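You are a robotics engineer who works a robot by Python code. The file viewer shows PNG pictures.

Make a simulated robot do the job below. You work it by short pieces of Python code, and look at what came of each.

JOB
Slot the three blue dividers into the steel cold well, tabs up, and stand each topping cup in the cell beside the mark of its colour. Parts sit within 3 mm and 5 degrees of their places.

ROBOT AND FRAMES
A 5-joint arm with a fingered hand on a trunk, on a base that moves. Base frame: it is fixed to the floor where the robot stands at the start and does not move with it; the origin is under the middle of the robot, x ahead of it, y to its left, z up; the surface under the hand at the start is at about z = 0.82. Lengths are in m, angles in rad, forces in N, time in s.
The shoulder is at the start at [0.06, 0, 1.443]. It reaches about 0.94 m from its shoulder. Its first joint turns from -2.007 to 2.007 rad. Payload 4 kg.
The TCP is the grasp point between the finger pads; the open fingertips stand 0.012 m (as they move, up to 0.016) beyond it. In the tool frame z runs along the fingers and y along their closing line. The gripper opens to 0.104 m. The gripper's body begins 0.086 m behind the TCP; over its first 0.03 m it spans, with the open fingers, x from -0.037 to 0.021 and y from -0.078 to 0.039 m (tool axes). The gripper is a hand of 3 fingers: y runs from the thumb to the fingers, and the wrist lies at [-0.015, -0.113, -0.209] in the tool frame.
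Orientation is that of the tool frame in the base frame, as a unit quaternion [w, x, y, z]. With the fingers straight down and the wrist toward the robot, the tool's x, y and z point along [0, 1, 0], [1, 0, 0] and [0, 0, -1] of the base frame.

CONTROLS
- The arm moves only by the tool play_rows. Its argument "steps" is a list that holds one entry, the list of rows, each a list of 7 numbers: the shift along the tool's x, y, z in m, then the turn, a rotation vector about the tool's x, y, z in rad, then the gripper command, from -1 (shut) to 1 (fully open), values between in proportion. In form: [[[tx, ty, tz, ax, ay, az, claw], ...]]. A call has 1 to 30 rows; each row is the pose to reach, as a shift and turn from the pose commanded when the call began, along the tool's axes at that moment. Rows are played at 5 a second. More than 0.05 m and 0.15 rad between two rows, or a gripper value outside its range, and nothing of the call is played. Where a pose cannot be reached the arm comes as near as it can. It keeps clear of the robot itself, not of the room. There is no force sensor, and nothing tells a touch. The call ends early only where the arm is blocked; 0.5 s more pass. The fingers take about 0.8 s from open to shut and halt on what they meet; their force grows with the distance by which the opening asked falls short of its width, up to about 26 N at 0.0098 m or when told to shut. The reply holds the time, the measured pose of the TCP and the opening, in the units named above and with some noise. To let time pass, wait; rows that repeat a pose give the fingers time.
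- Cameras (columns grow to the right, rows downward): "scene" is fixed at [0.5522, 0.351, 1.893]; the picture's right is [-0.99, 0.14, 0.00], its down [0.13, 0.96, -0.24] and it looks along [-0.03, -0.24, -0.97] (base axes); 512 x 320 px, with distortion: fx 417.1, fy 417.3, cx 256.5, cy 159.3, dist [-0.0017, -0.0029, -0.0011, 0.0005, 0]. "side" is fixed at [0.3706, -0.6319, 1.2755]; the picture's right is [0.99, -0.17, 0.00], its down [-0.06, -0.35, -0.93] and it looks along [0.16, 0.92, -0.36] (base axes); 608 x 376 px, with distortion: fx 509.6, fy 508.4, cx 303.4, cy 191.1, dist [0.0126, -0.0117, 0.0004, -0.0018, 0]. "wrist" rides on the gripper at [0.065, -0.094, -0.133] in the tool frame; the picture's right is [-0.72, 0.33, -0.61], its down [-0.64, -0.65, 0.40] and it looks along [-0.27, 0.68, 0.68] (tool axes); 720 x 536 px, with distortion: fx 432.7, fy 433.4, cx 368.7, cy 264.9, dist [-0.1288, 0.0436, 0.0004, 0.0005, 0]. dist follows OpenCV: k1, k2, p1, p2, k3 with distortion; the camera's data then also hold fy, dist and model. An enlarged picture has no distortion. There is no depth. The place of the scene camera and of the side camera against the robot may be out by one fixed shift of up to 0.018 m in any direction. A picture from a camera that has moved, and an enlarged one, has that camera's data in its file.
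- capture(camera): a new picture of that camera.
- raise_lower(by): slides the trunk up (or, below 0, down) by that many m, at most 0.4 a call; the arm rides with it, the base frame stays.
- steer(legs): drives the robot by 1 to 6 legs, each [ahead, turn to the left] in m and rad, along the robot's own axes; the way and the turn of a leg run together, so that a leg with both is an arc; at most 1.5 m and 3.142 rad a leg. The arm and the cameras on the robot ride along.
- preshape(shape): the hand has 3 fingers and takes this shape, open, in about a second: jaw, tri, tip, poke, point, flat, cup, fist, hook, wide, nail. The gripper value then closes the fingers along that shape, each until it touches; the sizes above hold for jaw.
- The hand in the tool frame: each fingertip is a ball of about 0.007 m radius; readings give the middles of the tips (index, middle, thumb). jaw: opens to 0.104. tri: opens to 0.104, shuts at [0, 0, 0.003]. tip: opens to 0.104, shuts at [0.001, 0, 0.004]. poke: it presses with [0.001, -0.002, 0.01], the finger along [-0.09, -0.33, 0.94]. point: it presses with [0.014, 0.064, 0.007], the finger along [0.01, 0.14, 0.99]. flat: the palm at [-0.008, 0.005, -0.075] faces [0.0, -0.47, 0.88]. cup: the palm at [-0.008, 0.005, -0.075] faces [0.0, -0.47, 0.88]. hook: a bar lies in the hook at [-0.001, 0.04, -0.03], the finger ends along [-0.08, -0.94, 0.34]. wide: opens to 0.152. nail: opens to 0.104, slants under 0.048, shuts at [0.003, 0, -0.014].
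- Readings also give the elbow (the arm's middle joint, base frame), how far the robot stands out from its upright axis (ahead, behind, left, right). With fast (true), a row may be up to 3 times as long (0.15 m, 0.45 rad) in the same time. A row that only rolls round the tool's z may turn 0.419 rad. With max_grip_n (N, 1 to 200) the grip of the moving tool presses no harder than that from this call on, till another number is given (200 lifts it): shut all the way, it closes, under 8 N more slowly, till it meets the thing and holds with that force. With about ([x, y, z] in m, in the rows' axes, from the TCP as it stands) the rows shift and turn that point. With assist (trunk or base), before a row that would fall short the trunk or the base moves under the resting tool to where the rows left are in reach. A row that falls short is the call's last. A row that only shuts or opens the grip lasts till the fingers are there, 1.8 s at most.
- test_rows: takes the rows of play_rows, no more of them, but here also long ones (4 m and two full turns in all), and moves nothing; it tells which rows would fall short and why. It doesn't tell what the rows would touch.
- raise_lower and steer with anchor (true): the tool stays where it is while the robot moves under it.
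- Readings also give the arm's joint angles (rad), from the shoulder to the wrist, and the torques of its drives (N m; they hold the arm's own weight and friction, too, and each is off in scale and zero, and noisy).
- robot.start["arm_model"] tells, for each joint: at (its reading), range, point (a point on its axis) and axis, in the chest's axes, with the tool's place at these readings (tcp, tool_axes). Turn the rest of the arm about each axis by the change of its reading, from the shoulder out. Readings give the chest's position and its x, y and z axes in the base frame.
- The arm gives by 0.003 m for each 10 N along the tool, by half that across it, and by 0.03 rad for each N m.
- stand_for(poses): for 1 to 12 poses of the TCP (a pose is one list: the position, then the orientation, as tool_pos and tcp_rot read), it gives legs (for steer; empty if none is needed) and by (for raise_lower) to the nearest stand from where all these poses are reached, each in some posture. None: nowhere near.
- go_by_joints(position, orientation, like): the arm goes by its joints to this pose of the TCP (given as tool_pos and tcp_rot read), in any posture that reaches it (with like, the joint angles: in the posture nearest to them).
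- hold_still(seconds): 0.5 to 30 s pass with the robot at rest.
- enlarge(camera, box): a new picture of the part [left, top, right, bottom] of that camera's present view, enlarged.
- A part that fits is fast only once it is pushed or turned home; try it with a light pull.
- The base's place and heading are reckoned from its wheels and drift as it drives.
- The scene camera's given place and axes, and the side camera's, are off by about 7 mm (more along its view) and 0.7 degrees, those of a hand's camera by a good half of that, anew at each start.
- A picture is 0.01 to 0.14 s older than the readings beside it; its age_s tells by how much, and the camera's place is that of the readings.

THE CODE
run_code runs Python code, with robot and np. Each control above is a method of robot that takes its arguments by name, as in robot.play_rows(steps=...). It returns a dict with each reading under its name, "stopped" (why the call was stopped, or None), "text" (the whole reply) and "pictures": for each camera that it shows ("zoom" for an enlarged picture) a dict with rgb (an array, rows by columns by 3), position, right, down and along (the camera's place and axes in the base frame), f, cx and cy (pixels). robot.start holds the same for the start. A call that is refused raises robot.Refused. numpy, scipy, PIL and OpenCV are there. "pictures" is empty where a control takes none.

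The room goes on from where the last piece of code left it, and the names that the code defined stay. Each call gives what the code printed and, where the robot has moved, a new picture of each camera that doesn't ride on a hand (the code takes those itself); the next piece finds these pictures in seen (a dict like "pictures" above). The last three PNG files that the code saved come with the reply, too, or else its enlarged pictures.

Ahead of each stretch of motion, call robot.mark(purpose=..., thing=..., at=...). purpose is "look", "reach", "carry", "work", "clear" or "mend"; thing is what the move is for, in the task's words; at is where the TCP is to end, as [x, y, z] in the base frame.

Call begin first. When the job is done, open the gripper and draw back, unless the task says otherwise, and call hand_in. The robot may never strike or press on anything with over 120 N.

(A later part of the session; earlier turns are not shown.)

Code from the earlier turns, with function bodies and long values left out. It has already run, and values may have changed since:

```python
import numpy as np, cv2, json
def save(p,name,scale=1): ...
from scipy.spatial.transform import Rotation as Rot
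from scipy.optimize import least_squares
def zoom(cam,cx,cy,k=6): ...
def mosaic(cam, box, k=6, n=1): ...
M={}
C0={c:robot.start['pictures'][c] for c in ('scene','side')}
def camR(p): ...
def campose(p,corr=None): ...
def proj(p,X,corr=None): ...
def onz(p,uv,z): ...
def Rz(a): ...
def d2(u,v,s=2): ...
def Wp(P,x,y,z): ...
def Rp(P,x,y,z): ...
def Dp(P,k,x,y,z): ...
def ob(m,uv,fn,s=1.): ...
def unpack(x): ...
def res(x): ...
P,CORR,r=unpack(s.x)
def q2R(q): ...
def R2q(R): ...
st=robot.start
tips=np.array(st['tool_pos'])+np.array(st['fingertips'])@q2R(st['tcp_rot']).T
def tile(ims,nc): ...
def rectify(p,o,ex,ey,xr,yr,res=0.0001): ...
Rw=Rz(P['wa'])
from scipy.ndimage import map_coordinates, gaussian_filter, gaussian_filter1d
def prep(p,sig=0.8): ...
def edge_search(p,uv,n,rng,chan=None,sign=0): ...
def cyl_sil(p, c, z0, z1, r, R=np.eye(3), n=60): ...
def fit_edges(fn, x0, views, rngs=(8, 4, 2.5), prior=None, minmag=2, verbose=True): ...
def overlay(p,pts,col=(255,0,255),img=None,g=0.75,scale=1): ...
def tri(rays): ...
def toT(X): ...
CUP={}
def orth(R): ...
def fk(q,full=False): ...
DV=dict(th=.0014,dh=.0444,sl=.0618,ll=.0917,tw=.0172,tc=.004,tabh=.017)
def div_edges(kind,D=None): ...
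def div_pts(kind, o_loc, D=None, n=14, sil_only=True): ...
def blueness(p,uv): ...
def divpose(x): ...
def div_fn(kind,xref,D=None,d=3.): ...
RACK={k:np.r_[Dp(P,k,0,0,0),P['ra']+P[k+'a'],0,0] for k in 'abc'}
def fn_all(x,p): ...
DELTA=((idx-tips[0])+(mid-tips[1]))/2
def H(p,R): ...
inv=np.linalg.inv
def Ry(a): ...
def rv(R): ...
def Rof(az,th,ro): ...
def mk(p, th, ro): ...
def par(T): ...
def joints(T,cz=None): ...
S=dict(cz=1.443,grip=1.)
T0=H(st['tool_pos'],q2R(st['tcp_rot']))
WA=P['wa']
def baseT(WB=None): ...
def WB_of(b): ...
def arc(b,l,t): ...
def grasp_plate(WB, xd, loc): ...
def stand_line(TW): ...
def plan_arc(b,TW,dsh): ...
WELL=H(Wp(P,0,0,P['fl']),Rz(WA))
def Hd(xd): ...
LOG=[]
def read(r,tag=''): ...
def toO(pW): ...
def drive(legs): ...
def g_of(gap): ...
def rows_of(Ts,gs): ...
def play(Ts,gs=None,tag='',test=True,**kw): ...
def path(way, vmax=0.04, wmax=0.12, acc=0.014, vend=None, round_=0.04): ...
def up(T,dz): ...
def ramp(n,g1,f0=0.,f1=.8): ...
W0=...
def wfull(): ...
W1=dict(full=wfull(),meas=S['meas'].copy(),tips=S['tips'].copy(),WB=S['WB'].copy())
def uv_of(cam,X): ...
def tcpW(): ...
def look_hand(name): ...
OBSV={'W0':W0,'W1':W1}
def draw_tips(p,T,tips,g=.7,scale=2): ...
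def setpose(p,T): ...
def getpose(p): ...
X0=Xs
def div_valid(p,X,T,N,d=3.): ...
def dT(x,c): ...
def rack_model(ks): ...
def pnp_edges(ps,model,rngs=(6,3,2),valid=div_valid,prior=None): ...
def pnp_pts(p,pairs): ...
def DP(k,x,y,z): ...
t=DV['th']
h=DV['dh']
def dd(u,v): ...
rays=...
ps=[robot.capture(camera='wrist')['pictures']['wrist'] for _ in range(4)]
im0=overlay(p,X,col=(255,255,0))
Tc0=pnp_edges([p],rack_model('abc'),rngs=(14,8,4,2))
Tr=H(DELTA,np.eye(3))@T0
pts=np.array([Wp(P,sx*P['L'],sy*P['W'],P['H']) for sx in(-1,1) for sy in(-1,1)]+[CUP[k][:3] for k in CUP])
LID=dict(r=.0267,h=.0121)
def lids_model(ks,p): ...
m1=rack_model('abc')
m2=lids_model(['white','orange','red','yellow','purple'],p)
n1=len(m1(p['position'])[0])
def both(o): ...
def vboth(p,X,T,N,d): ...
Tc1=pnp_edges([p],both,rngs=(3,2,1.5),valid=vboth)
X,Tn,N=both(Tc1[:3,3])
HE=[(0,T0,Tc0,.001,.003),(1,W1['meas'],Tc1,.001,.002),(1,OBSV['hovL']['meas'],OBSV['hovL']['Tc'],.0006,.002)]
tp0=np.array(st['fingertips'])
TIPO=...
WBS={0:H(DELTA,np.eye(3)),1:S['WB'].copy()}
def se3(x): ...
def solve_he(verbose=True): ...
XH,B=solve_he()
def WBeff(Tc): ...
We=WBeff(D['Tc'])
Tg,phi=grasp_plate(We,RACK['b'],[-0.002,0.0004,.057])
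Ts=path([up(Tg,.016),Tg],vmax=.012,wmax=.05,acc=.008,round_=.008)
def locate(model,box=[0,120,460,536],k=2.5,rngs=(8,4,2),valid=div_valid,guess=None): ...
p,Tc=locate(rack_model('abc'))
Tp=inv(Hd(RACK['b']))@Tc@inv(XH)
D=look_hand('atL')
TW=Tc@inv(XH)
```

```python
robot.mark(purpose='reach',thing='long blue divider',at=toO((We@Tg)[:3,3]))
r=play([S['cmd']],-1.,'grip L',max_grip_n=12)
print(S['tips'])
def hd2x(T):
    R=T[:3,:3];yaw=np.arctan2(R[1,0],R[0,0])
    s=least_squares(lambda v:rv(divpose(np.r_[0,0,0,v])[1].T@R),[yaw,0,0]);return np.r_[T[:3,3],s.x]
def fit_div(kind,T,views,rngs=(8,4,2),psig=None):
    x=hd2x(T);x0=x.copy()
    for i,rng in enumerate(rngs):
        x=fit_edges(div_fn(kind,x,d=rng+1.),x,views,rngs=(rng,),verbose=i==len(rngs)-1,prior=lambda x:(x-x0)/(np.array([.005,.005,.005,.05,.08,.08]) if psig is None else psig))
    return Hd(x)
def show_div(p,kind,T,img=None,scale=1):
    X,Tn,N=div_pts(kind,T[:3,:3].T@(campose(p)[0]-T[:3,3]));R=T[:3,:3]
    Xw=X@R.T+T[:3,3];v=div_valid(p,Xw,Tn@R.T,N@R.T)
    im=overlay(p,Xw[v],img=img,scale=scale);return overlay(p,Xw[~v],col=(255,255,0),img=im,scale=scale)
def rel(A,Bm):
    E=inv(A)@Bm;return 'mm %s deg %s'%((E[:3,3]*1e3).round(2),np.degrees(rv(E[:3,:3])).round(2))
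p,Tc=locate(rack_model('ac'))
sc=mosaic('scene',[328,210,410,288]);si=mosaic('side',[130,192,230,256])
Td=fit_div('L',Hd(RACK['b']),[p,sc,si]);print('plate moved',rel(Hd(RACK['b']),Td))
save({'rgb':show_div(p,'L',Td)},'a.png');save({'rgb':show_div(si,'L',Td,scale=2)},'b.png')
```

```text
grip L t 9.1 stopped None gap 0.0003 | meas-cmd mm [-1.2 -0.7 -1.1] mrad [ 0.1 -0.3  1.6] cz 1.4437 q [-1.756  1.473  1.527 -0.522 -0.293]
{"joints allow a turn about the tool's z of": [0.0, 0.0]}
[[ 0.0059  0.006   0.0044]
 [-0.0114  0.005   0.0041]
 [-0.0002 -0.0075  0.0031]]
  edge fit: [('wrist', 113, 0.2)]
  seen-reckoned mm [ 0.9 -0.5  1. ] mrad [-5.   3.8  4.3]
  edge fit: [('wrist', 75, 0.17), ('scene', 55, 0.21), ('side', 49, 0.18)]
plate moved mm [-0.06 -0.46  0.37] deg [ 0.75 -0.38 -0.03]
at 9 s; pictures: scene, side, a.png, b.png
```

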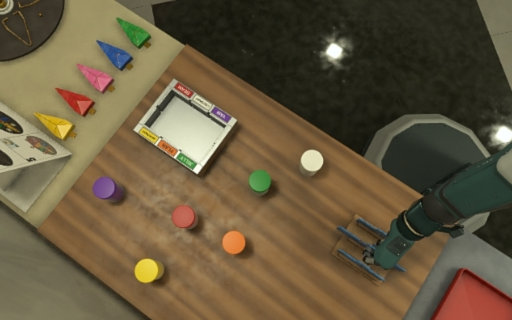

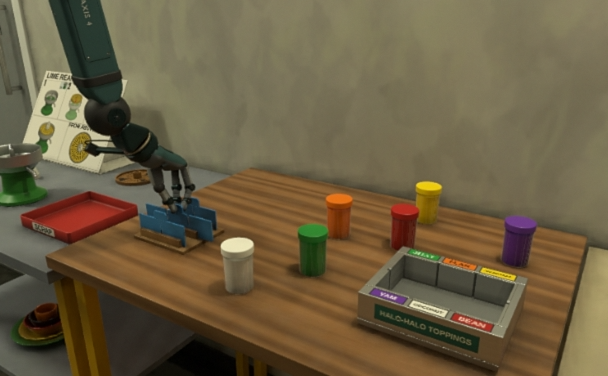

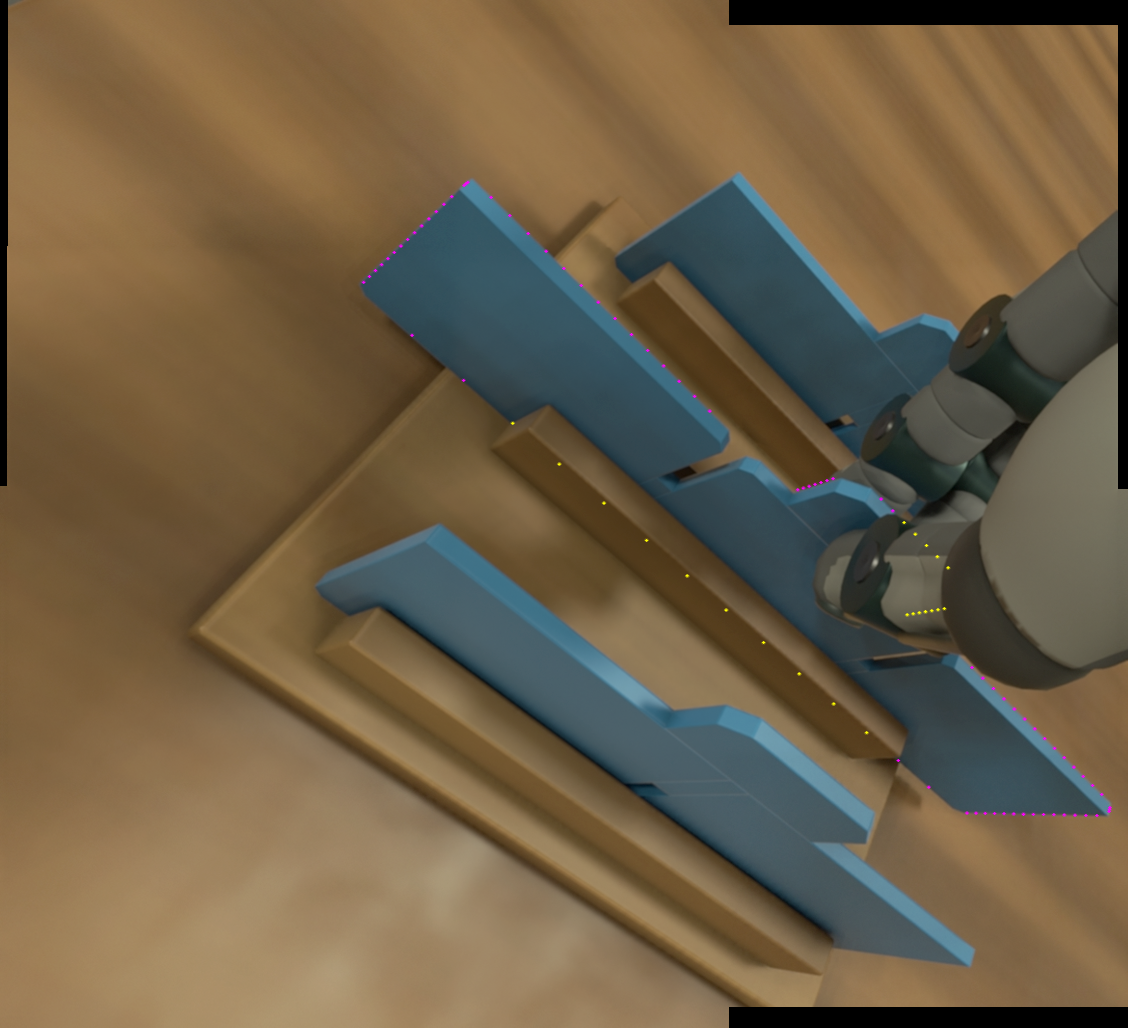

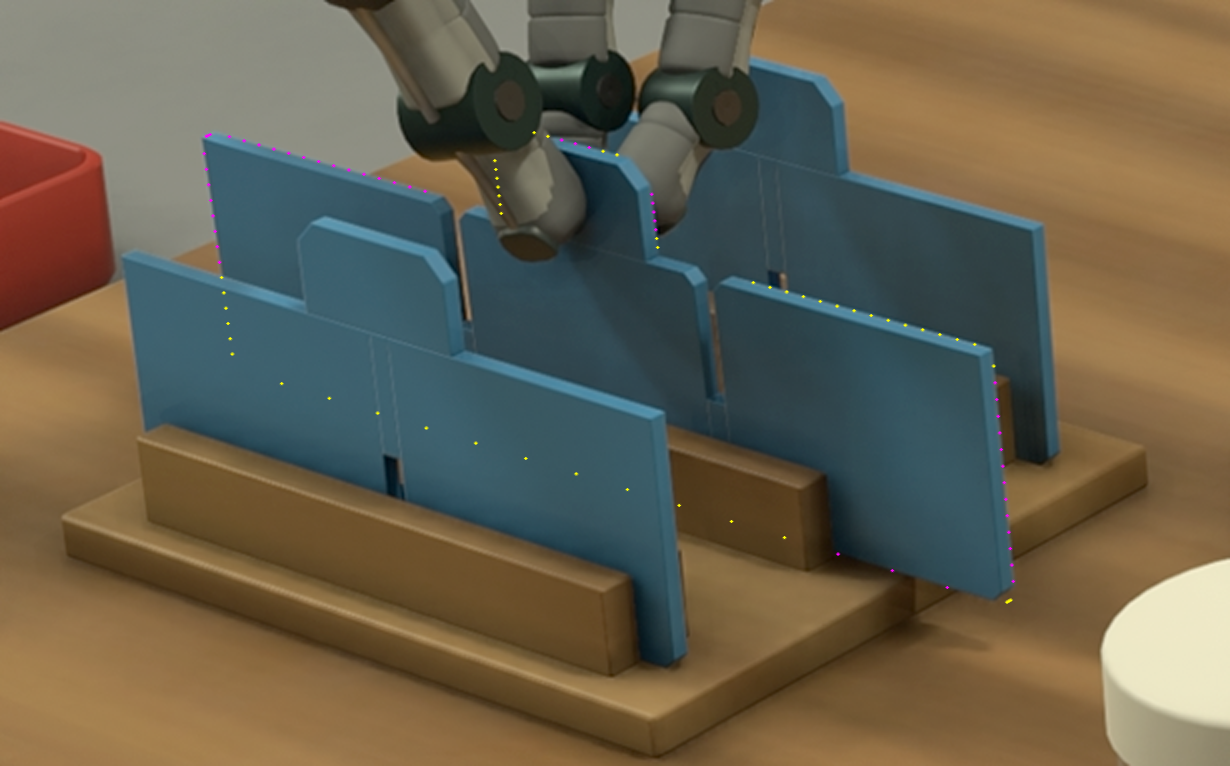

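```python
GC=inv(Tc)@Td     # plate in the hand camera's frame
robot.mark(purpose='carry',thing='long blue divider',at=toO(WELL[:3,3]+[0,0,.056]))
Ts=path([up(S['cmd'],.105)],vmax=.03,acc=.007);print([round(T[2,3],3) for T in Ts])
r=play(Ts,tag='lift L')
p,Tc=locate(rack_model('ac'),box=[0,150,480,536])
def views_at(T,kind):
    L=DV['ll'] if kind=='L' else DV['sl']
    pts=np.array([[sx*L,0,z,1] for sx in(-1,1) for z in(0,.062)])@T.T
    out=[]
    for cam in('scene','side'):
        uv=proj(dict(C0[cam],cam=cam),pts[:,:3]);out.append(mosaic(cam,[*(uv.min(0)-6),*(uv.max(0)+6)]))
    return out
sc,si=views_at(Tc@GC,'L')
Td=fit_div('L',Tc@GC,[p,sc,si],rngs=(12,6,3,2));print('in-hand change',rel(GC,inv(Tc)@Td))
Td1=fit_div('L',Td,[p],rngs=(2,));print('wrist only',rel(Td,Td1))
Td2=fit_div('L',Td,[sc,si],rngs=(2,));print('fixed only',rel(Td,Td2))
print('vs upright',rel(Hd(RACK['b']),Td))
save({'rgb':show_div(p,'L',Td)},'a.png');save({'rgb':show_div(si,'L',Td,scale=2)},'b.png');save({'rgb':show_div(sc,'L',Td,scale=2)},'c.png')
```

```text
[np.float64(0.892), np.float64(0.904), np.float64(0.922), np.float64(0.944), np.float64(0.962), np.float64(0.976), np.float64(0.985), np.float64(0.99)]
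lift L t 11.1 stopped None gap 0.0003 | meas-cmd mm [-0.1 -0.3 -2.2] mrad [ 0.1 -0.4  1.7] cz 1.4437 q [-1.758  1.173  1.784 -0.48  -0.291]
{"joints allow a turn about the tool's z of": [0.0, 0.0]}
  edge fit: [('wrist', 77, 0.09)]
  seen-reckoned mm [-0.6  1.3  2.1] mrad [-4.  -1.4  2.2]
  edge fit: [('wrist', 84, 0.28), ('scene', 56, 0.34), ('side', 85, 0.41)]
in-hand change mm [ 0.79 -5.49  0.44] deg [-6.04 -0.9  -0.32]
  edge fit: [('wrist', 84, 0.05)]
wrist only mm [ 0.03 -0.12  0.33] deg [0.16 0.01 0.06]
  edge fit: [('scene', 56, 0.26), ('side', 85, 0.11)]
fixed only mm [-0.55 -0.19 -0.05] deg [-0.2   0.02 -0.06]
vs upright mm [  0.94  -4.46 105.73] deg [-5.23 -1.56 -0.5 ]
at 11 s; pictures: scene, side, a.png, b.png, c.png
```

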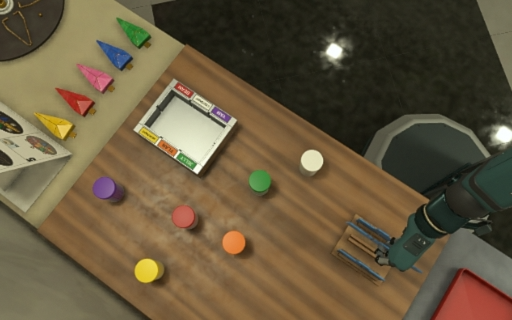

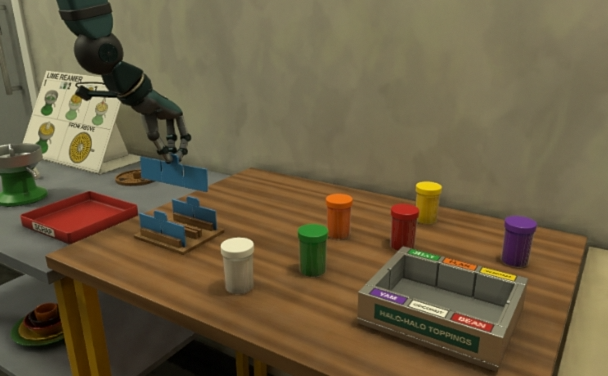

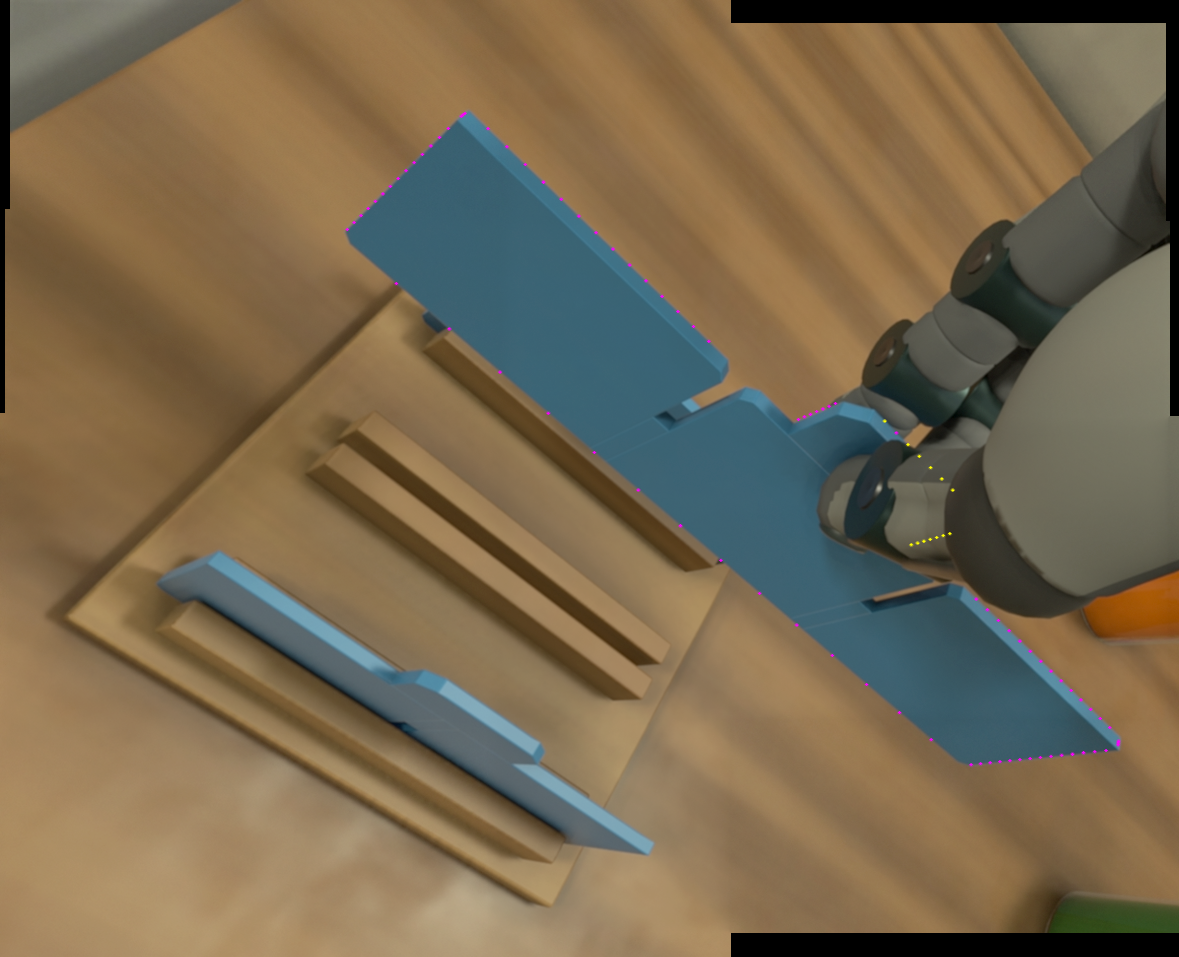

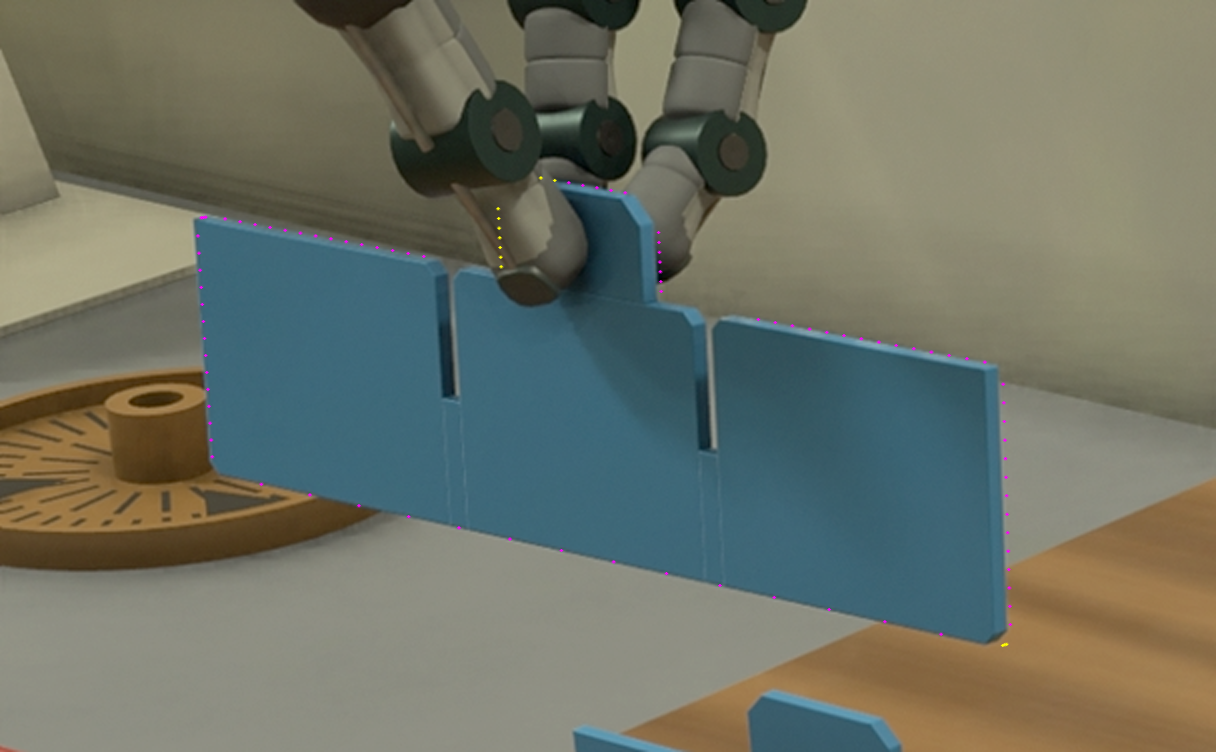

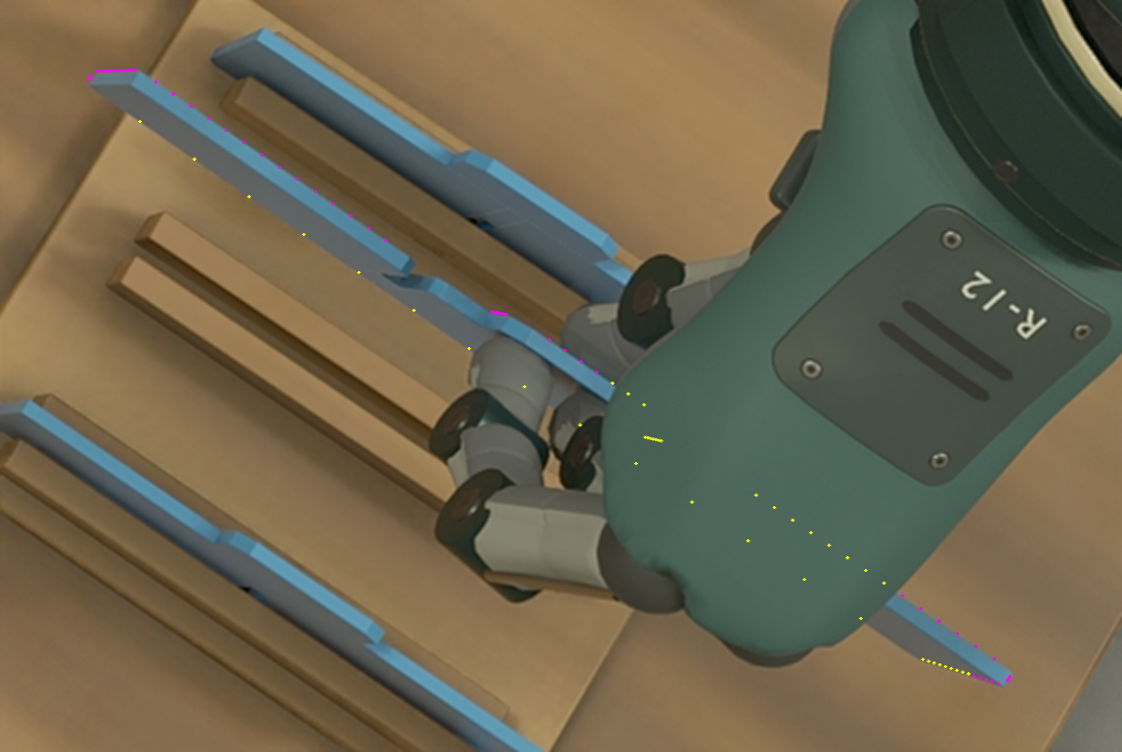

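```python
Td=fit_div('L',Td,[p],rngs=(2,));GC=inv(Tc)@Td;G=XH@GC;print('plate in tool',G.round(4))
NT=G[:3,1].copy();GL0=G.copy()
WD=dict(L=P['L'],W=P['W'],l=P['l'],w=P['w'],lx=.0269,y0=.0648,y1=.0845)
ZR=P['H']-P['fl']
def well_pts(Dm=None,labels=True):
    Dm=Dm or WD;X=[];T=[];N=[]
    def seg(a,b,nn,m):
        a,b=np.array(a,float),np.array(b,float);u=((np.arange(m)+1)/(m+1))[:,None]
        X.append(np.c_[a+(b-a)*u,np.full(m,ZR)]);T.append(np.tile(np.r_[(b-a)/np.linalg.norm(b-a),0],(m,1)));N.append(np.tile(np.r_[nn,0],(m,1)))
    for sy in(-1,1):
        for cx in(-.06,0,.06):
            for sx in(-1,1): seg((cx+sx*Dm['lx'],sy*Dm['y0']),(cx+sx*Dm['lx'],sy*Dm['y1']),(sx,0),6)
            seg((cx-Dm['lx'],sy*Dm['y0']),(cx+Dm['lx'],sy*Dm['y0']),(0,-sy),8)
    return np.concatenate(X),np.concatenate(T),np.concatenate(N)
im=rectify(M['well_sc'],Wp(P,0,0,P['H']),Rw[:,0],Rw[:,1],(-.11,.11),(-.095,.095),0.0002)
for t_ in range(0,1100,50): cv2.line(im,(t_,0),(t_,10),(255,0,0),1)
for t_ in range(25,950,50): cv2.line(im,(0,t_),(10,t_),(255,0,0),1)
save({'rgb':im},'a.png')
def grasp_plate(WB,xd,loc,nt=np.array([0,1.,0])):
    c,R=divpose(xd);BW=inv(WB);p=(BW@np.r_[c+R@np.array(loc),1])[:3];Rb=BW[:3,:3]@R
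    s=least_squares(lambda v:(Rb.T@mk(p,*v)[:3,:3]@nt)[[0,2]],[2.4,0.])
    T=mk(p,*s.x);z=Rb.T@T[:3,2]
    return T,np.degrees(np.arctan2(-z[0],-z[2]))
XH_,B=solve_he();print(baseT(B[1]))
b1=baseT(B[1])
for dsh in(0.0,-.03,-.06):
    leg,b2=plan_arc(b1,WELL@inv(G),dsh);print('S2',leg,b2,np.degrees(b2[2]),joints(inv(WB_of(b2))@WELL@inv(G)))
    for k in 'ac':
        T,phi=grasp_plate(WB_of(b2),RACK[k],[.017,0,.047],NT);print(' ',k,phi,joints(T))
        G2=inv(WB_of(b2)@T)@Hd(RACK[k])
        for sx in(-.03,.03):
            TW=WELL@H([sx,0,0],Rz(-np.pi/2))@inv(G2)
            leg,b3=plan_arc(b2,TW,-0.05);print('     S3',sx,leg.round(3),b3.round(3),joints(inv(WB_of(b3))@TW)[1].round(3))
```

```text
edge fit: [('wrist', 84, 0.05)]
plate in tool [[-0.9889  0.0022 -0.1488  0.0068]
 [-0.0105  0.9964  0.0845 -0.0057]
 [ 0.1484  0.0851 -0.9853  0.055 ]
 [ 0.      0.      0.      1.    ]]
x [ 0.0019  0.0015 -0.0018 -0.0058 -0.0047  0.0075  0.0033 -0.0003 -0.0026] sd [0.0005 0.0005 0.0004 0.002  0.0019 0.002  0.0015 0.0015 0.0006]
res [-0.   0.  -1.  -0.1  0.9 -0.   0.6 -0.8 -0.1 -2.6 -1.3  0.4  0.1 -0.4
  1.1  0.3  0.4 -0.6 -0.5  0.9 -0.4  0.3  0.7 -0.4  1.5  0.5 -0.5 -0.1
  0.3 -1.  -0.3 -0.5  1.2 -0.7 -2.1  0.5 -0.6 -1.   0.5]
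[-0.2101924  -0.05242824 -0.42048401]
S2 [0.63185387 0.9188676 ] [ 0.39920379 -0.02868038  0.49838359] 28.555276065501065 (array([-0.90585557,  1.45931899,  1.82391424, -0.8850598 , -0.22167969]), np.float64(0.4841764041434466))
  a 110.1916891508834 (array([-1.87725339,         nan,         nan,         nan,  1.8131246 ]), np.float64(0.7604747392028619))
     S3 -0.03 [-0.398 -1.05 ] [ 0.019 -0.019 -0.552] 0.771
     S3 0.03 [-0.335 -1.065] [ 0.08  -0.018 -0.566] 0.771
  c 49.41126305641869 (array([-1.7706237 ,  1.85236544,  0.92947808, -0.70400397,  1.05250549]), np.float64(0.6540052483357709))
     S3 -0.03 [-0.497 -1.036] [-0.076 -0.019 -0.538] 0.673
     S3 0.03 [-0.434 -1.044] [-0.015 -0.019 -0.546] 0.673
S2 [0.62000634 0.8351692 ] [ 0.39194874 -0.0541741   0.41468519] 23.759711144057558 (array([-0.98955396,  1.45987659,  1.73803228, -0.79973543, -0.22167969]), np.float64(0.5053087853234708))
  a 57.952422621752135 (array([-1.90909534,  1.85954061,  1.09655411, -0.97772781,  1.17633869]), np.float64(0.631358591233995))
     S3 -0.03 [-0.428 -1.015] [-0.017 -0.016 -0.601] 0.652
     S3 0.03 [-0.366 -1.061] [ 0.045 -0.014 -0.646] 0.652
  c 45.28913765701887 (array([-1.82170937,  1.8653762 ,  0.82822189, -0.57018961,  0.98798139]), np.float64(0.6655204895568425))
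     S3 -0.03 [-0.526 -0.971] [-0.113 -0.018 -0.557] 0.693
     S3 0.03 [-0.464 -0.996] [-0.052 -0.017 -0.582] 0.693
S2 [0.6100695  0.75029882] [ 0.38505536 -0.07943207  0.3298148 ] 18.896996155396582 (array([-1.07442435,  1.46807793,  1.6441257 , -0.7140302 , -0.22167969]), np.float64(0.5273499714175246))
  a 51.91823847045158 (array([-1.95698976,  1.82571867,  1.06584405, -0.84227472,  1.09013653]), np.float64(0.635856427899914))
     S3 -0.03 [-0.46  -0.951] [-0.053 -0.015 -0.621] 0.665
     S3 0.03 [-0.399 -1.014] [ 0.009 -0.012 -0.684] 0.665
  c 41.83940118801061 (array([-1.87589294,  1.90752597,  0.67790554, -0.42538468,  0.93119634]), np.float64(0.6794639739605179))
     S3 -0.03 [-0.558 -0.887] [-0.151 -0.018 -0.557] 0.716
     S3 0.03 [-0.497 -0.923] [-0.09  -0.016 -0.593] 0.716
at 11 s; pictures: a.png
```

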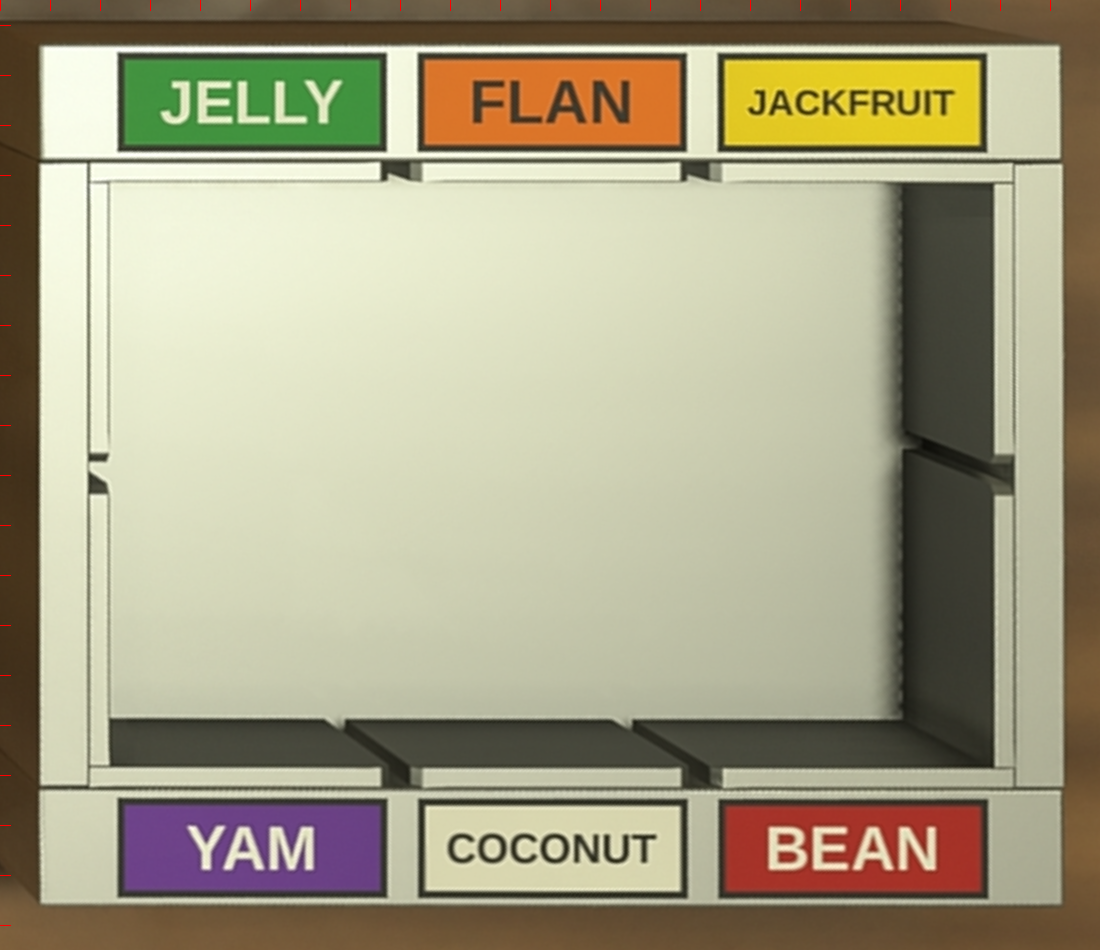

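```python
WD=dict(L=.1023,W=.086,l=.0885,w=.0585,lx=.0269,y0=.0647,y1=.0844,dz=.0002)
def well_pts(Dm=None):
    Dm=Dm or WD;X=[];T=[];N=[]
    def seg(a,b,nn,m,z=0.):
        a,b=np.array(a,float),np.array(b,float);u=((np.arange(m)+1)/(m+1))[:,None]
        X.append(np.c_[a+(b-a)*u,np.full(m,ZR+z)]);T.append(np.tile(np.r_[(b-a)/np.linalg.norm(b-a),0],(m,1)));N.append(np.tile(np.r_[nn,0],(m,1)))
    for sy in(-1,1):
        for cx in(-.06,0,.06):
            for sx in(-1,1): seg((cx+sx*Dm['lx'],sy*Dm['y0']),(cx+sx*Dm['lx'],sy*Dm['y1']),(sx,0),7,Dm['dz'])
            seg((cx-Dm['lx'],sy*Dm['y0']),(cx+Dm['lx'],sy*Dm['y0']),(0,-sy),8,Dm['dz'])
            seg((cx-.022,sy*Dm['w']),(cx+.022,sy*Dm['w']),(0,-sy),6)
    for sx in(-1,1):
        seg((sx*Dm['L'],-.085),(sx*Dm['L'],.085),(sx,0),20)
        for sy in(-1,1): seg((sx*Dm['l'],sy*.006),(sx*Dm['l'],sy*.056),(-sx,0),6)
    return np.concatenate(X),np.concatenate(T),np.concatenate(N)
wk=['L','l','w','lx','y0']
xw0=np.r_[WELL[:3,3]+Rw[:,0]*.0003,WA,0,0,[WD[k] for k in wk]]
def fnw(x,p):
    Dm=dict(WD);Dm.update(zip(wk,x[6:]));c,R=divpose(x);X,T,N=well_pts(Dm);return X@R.T+c,T@R.T
xw=fit_edges(fnw,xw0,[M['well_sc'],M['well_si']],rngs=(1.8,1.2),minmag=6,prior=lambda x:(x-xw0)/np.r_[[.002]*3,.01,.002,.002,[.0005]*5])
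print(xw.round(5),rel(WELL,Hd(xw)))
WD.update(zip(wk,xw[6:]));WELL=Hd(xw[:6])
save({'rgb':overlay(M['well_si'],fnw(xw,None)[0])},'a.png')
b1=baseT(B[1])
leg,b2=plan_arc(b1,WELL@inv(G),0.0);print(leg,b2)
robot.mark(purpose='carry',thing='long blue divider',at=toO((WELL@inv(G))[:3,3]))
r=drive([leg])
print('planned',b2)
```

```text
edge fit: [('scene', 232, 0.26), ('side', 203, 0.14)]
[ 6.9216e-01 -1.4200e-02  8.3073e-01 -7.3609e-01 -7.0000e-05  1.1900e-03
  1.0222e-01  8.8560e-02  5.8760e-02  2.6750e-02  6.4640e-02] mm [-0.07  0.13  0.29] deg [-0.    0.07 -0.03]
[0.63229445 0.91882105] [ 0.39963147 -0.02867793  0.49833704]
steer t 15.2 stopped None gap 0.0003 | meas-cmd mm [0.9 0.2 0.3] mrad [1.4 0.5 3. ] cz 1.4427 q [-1.758  1.173  1.784 -0.48  -0.291]
{'cut short': 'leg 1'}
base (table frame) [ 0.4019 -0.0364  0.4625] 26.5 stands out [0.286, 0.286, 0.583, 0.326]
planned [ 0.39963147 -0.02867793  0.49833704]
at 15 s; pictures: scene, side, a.png
```

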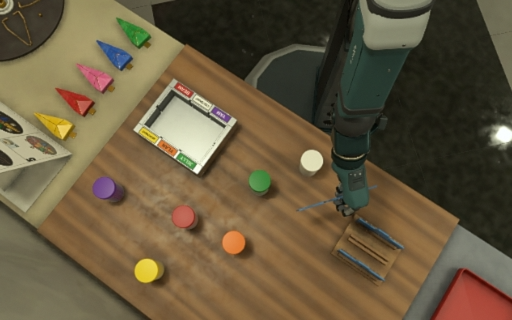

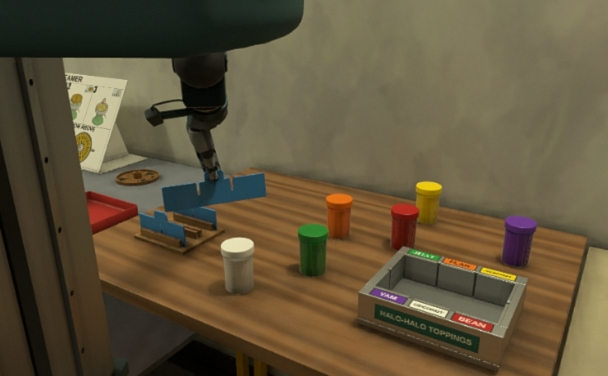

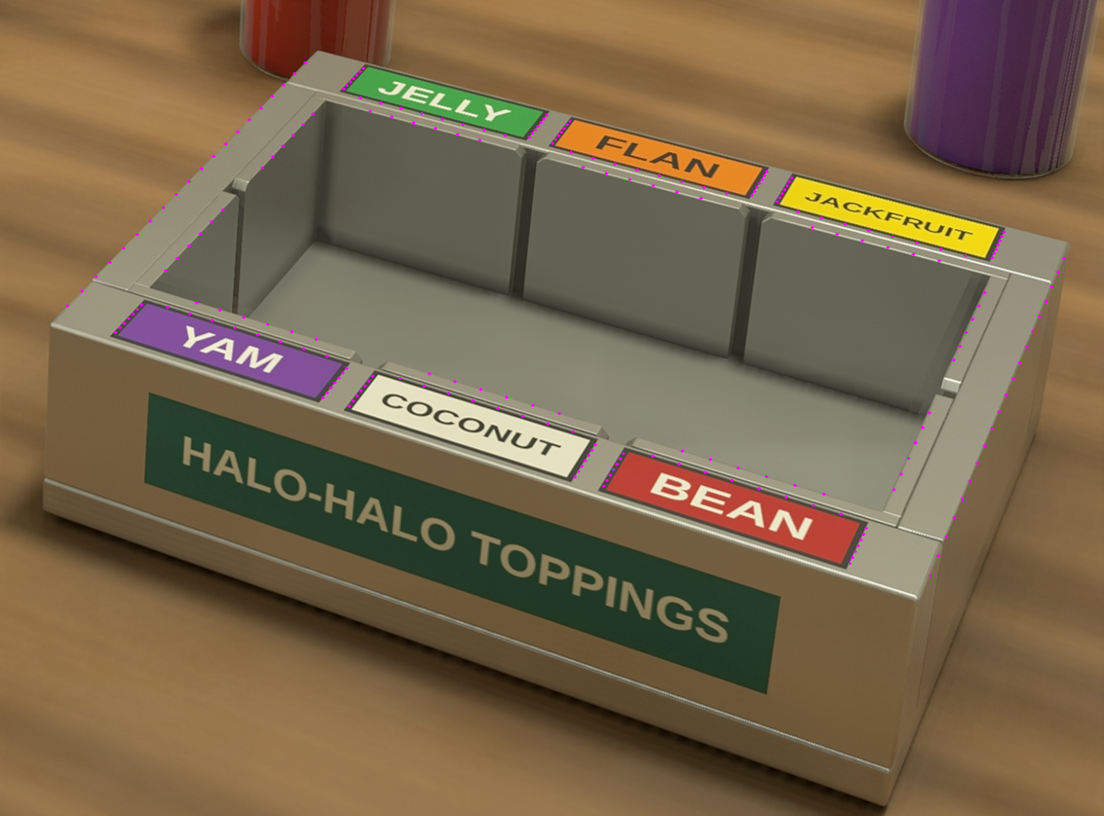

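```python
print(r['text'])
print(LOG[-2]['r']['text'])
p=mosaic('wrist',[0,150,480,536],k=2.5)
guess=S['WB']@S['meas']@XH;setpose(p,guess)
Td=fit_div('L',guess@GC,[p],rngs=(8,4,2));print('in-hand change',rel(GC,inv(guess)@Td));GC=inv(guess)@Td
sc,si=views_at(Td,'L')
save({'rgb':show_div(sc,'L',Td,scale=2)},'a.png');save({'rgb':show_div(si,'L',Td,scale=1.5)},'b.png');save(wfull(),'c.png')
```

```text
t: 15.2
tool_pos: [0.3785, 0.2522, 0.9907]
tcp_rot: [0.088, -0.073, 0.993, 0.006]
finger_gap: 0.0003
shape: jaw
fingertips: [[0.0042, 0.0046, 0.0034], [-0.0098, 0.0062, 0.0042], [-0.0002, -0.0075, 0.0031]]
joint angles: [-1.758, 1.173, 0.0, 1.784, 0.0, -0.48, -0.291]
joint torques: [-0.58, -17.46, 0.45, -4.77, 0.05, -0.87, -0.01]
elbow: [0.3641, 0.0344, 1.5385]
trunk travel left (down, up): [-0.956, 0.034]
robot x, y, heading: [0.2785, -0.2758, -0.27]
stands out: [0.286, 0.286, 0.583, 0.326]
chest position: [0.2774, -0.2744, 1.4427]
chest axes: [[0.9629, -0.2697, 0.0002], [0.2697, 0.9629, -0.0003], [-0.0001, 0.0003, 1.0]]
cut short: leg 1
t: 11.1
tool_pos: [0.2825, 0.3816, 0.9882]
tcp_rot: [0.082, 0.359, 0.929, -0.033]
finger_gap: 0.0003
shape: jaw
fingertips: [[0.0059, 0.006, 0.0044], [-0.0114, 0.005, 0.0041], [-0.0002, -0.0075, 0.0031]]
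joint angles: [-1.758, 1.173, 0.0, 1.784, 0.0, -0.48, -0.291]
joint torques: [-0.8, -17.39, -0.05, -5.24, -0.06, -0.78, -0.02]
elbow: [0.103, 0.2552, 1.5402]
joints allow a turn about the tool's z of: [0.0, 0.0]
trunk travel left (down, up): [-0.956, 0.034]
robot x, y, heading: [-0.1879, 0.1214, -1.159]
stands out: [0.286, 0.286, 0.583, 0.326]
chest position: [-0.1878, 0.1249, 1.4437]
chest axes: [[0.4028, -0.9153, 0.0001], [0.9153, 0.4028, -0.0002], [0.0002, 0.0002, 1.0]]
  edge fit: [('wrist', 81, 0.11)]
in-hand change mm [ 0.61 -0.3   0.28] deg [-0.33 -0.03  0.4 ]
at 15 s; pictures: a.png, b.png, c.png
```

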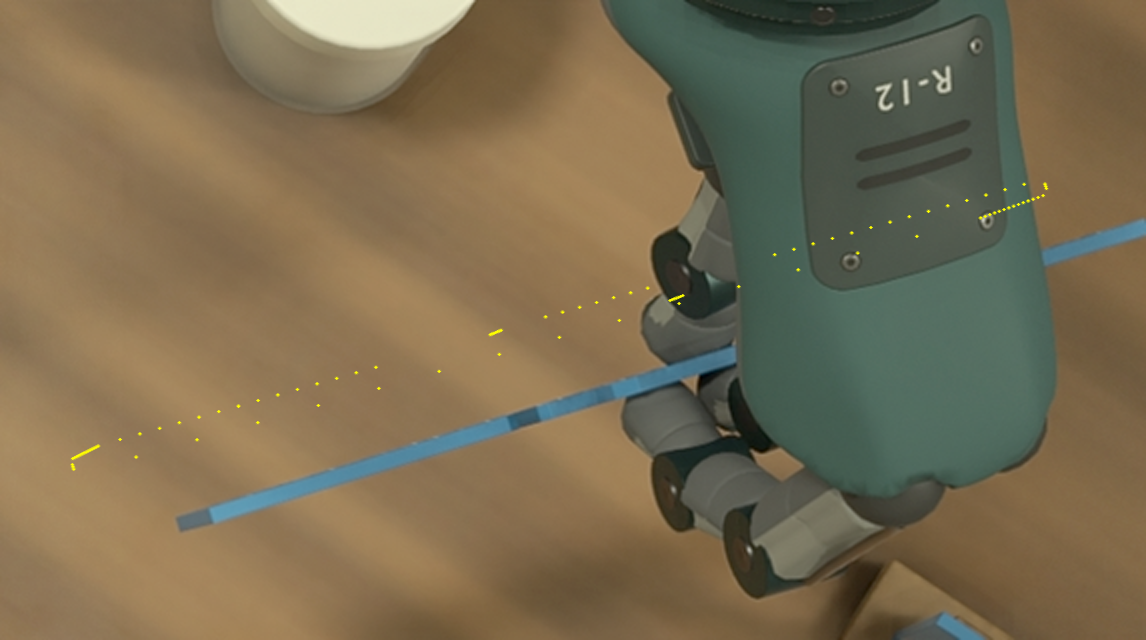

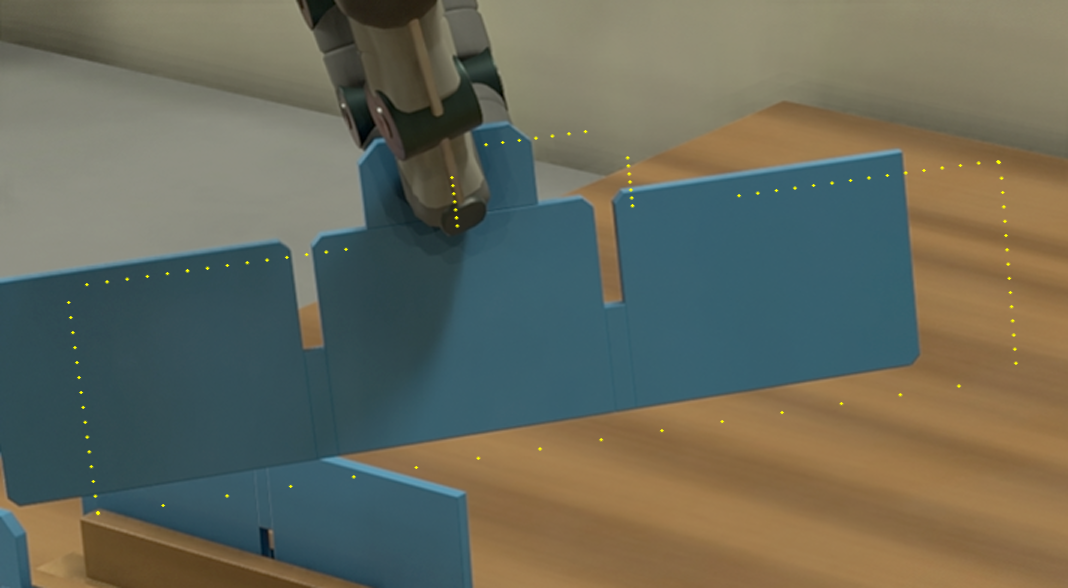

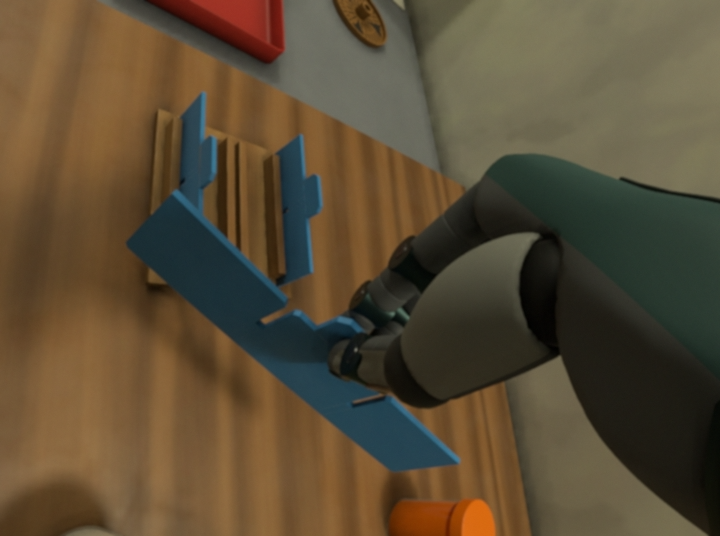

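```python
def coarse_plate(kind,T,span=.04):
    # find the held plate in the fixed cameras' whole pictures by its colour
    L=DV['ll'] if kind=='L' else DV['sl']
    ins=np.array([[x,0,z] for x in np.linspace(-L+.002,L-.002,25) for z in(.003,.022,.043)]+[[x,0,.045] for x in np.linspace(-L+.001,L-.001,40)])
    out=np.array([[s*(L+.005),0,z] for s in(-1,1) for z in(.0,.01,.022,.035,.045)]*3+[[x,0,z] for x in np.linspace(-L,L,15) for z in(-.004,.05)])
    vs=[]
    for cam in('scene','side'):
        uv=uv_of(cam,(T@[0,0,.03,1])[:3]);p=zoom(cam,*uv,k=2.5);g=prep(p,1.5);b=((g[...,2]-g[...,0])/(g.mean(2)+8)).clip(0,.4);vs.append((p,b))
    def score(v):
        A=dT(np.r_[v[0],v[1],0,0,0,v[2]],T[:3,3])@T;s=0
        for p,b in vs:
            for X,w in((ins,1),(out,-.7)):
                uv=proj(p,X@A[:3,:3].T+A[:3,3]);s+=w*map_coordinates(b,[uv[:,1],uv[:,0]],order=1).mean()
        return -s
    from scipy.optimize import minimize
    c=[(x,y,a) for x in np.arange(-span,span+1e-6,.004) for y in np.arange(-span,span+1e-6,.004) for a in(-.04,0,.04)]
    c.sort(key=score)
    best=min((minimize(score,v,method='Nelder-Mead',options=dict(initial_simplex=np.array(v)+np.r_[np.zeros((1,3)),np.diag([.002,.002,.02])],xatol=1e-4,fatol=1e-4)) for v in c[:4]),key=lambda s:s.fun)
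    v=best.x;print('  coarse',v.round(4),round(best.fun,3))
    return dT(np.r_[v[0],v[1],0,0,0,v[2]],T[:3,3])@T
def WB_from(Tc):
    # base pose with the calibrated tilt and height, from one hand-camera pose
    W=S['WB'];C=Tc@inv(XH);A=W@S['meas']
    yaw=rv(C[:3,:3]@A[:3,:3].T)[2];b=baseT(W);Wn=W.copy();Wn[:3,:3]=W[:3,:3]@Rz(yaw)
    Wn[:2,3]+=(C[:3,3]-(Wn@S['meas'])[:3,3])[:2];return Wn
Td=coarse_plate('L',Td)
sc,si=views_at(Td,'L');Td=fit_div('L',Td,[sc,si],rngs=(10,5,2))
S['WB']=WB_from(Td@inv(GC));print('base from plate',baseT().round(4))
p2,Tc=locate(rack_model('ac'),box=[100,60,360,320],rngs=(10,5,2))
print('camera by rack vs by plate',rel(Tc,Td@inv(GC)))
S['WB']=WB_from(Tc);print('base from rack',baseT().round(4),'planned',b2.round(4))
S['stand']=2;WBS[2]=S['WB'].copy();HE.append((2,S['meas'].copy(),Tc,.001,.003));HE.append((2,S['meas'].copy(),Td@inv(GC),.001,.004))
XH,B=solve_he();S['WB']=B[2];print(baseT().round(4))
G=XH@GC
def best_place(We,goal,G,w=(1,1,1),pivot=(0,0,0)):
    # reachable tool pose that puts the part's pivot on its goal, sharing out the turn that the arm can't make
    gb=inv(We)@goal;pv=np.r_[pivot,1.];Tt=gb@inv(G);az,th,ro=par(Tt)
    def f(v):
        A=mk(v[:3],v[3],v[4])@G
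        return np.r_[((A@pv)-(gb@pv))[:3]*1e3,rv(gb[:3,:3].T@A[:3,:3])*np.array(w)*30]
    s=least_squares(f,np.r_[Tt[:3,3],th,ro]);T=mk(s.x[:3],s.x[3],s.x[4])
    return T,np.degrees(rv(gb[:3,:3].T@(T@G)[:3,:3]))
T,err=best_place(S['WB'],WELL,G);print('turn left over, deg',err,joints(T))
save({'rgb':show_div(sc,'L',Td,scale=2)},'a.png')
X,Tn,N=rack_model('ac')(Tc[:3,3]);save({'rgb':overlay(p2,X[div_valid(p2,X,Tn,N)])},'b.png')
```

```text
coarse [-0.0138  0.0115  0.0389] -0.403
  edge fit: [('scene', 71, 0.1), ('side', 61, 0.16)]
base from plate [ 0.3907 -0.0336  0.4844]
  edge fit: [('wrist', 127, 0.06)]
  seen-reckoned mm [ 0.6 -0.2 -0.7] mrad [-0.6 -0.9  3.4]
camera by rack vs by plate mm [-0.86 -0.54  1.14] deg [-0.11  0.06  0.15]
base from rack [ 0.3928 -0.0329  0.4878] planned [ 0.3996 -0.0287  0.4983]
x [ 0.0019  0.0015 -0.0017 -0.0056 -0.0047  0.0074  0.0033  0.     -0.003 ] sd [0.0005 0.0005 0.0004 0.0019 0.0017 0.0019 0.0013 0.0013 0.0006]
res [-0.   0.  -1.3 -0.1  1.  -0.   0.6 -0.8 -0.3 -2.6 -1.1  0.4  0.1 -0.4
  0.5  0.3  0.5 -0.6 -0.5  0.9 -0.9  0.4  0.8 -0.4 -0.1  0.3  0.5  0.4
 -0.1 -0.4  0.1 -0.3  1.7  0.2 -0.2  0.5  1.4  0.5 -0.5 -0.1  0.3 -1.
 -0.4 -0.5  1.2 -0.7 -2.2  0.5 -0.6 -1.   0.5]
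[ 0.3917 -0.0332  0.4862]
turn left over, deg [-0.00034936 -0.00198392 -0.00153412] (array([-0.91096941,  1.45542542,  1.80687305, -0.86730188, -0.22075105]), np.float64(0.48844172678714753))
at 15 s; pictures: a.png, b.png
```

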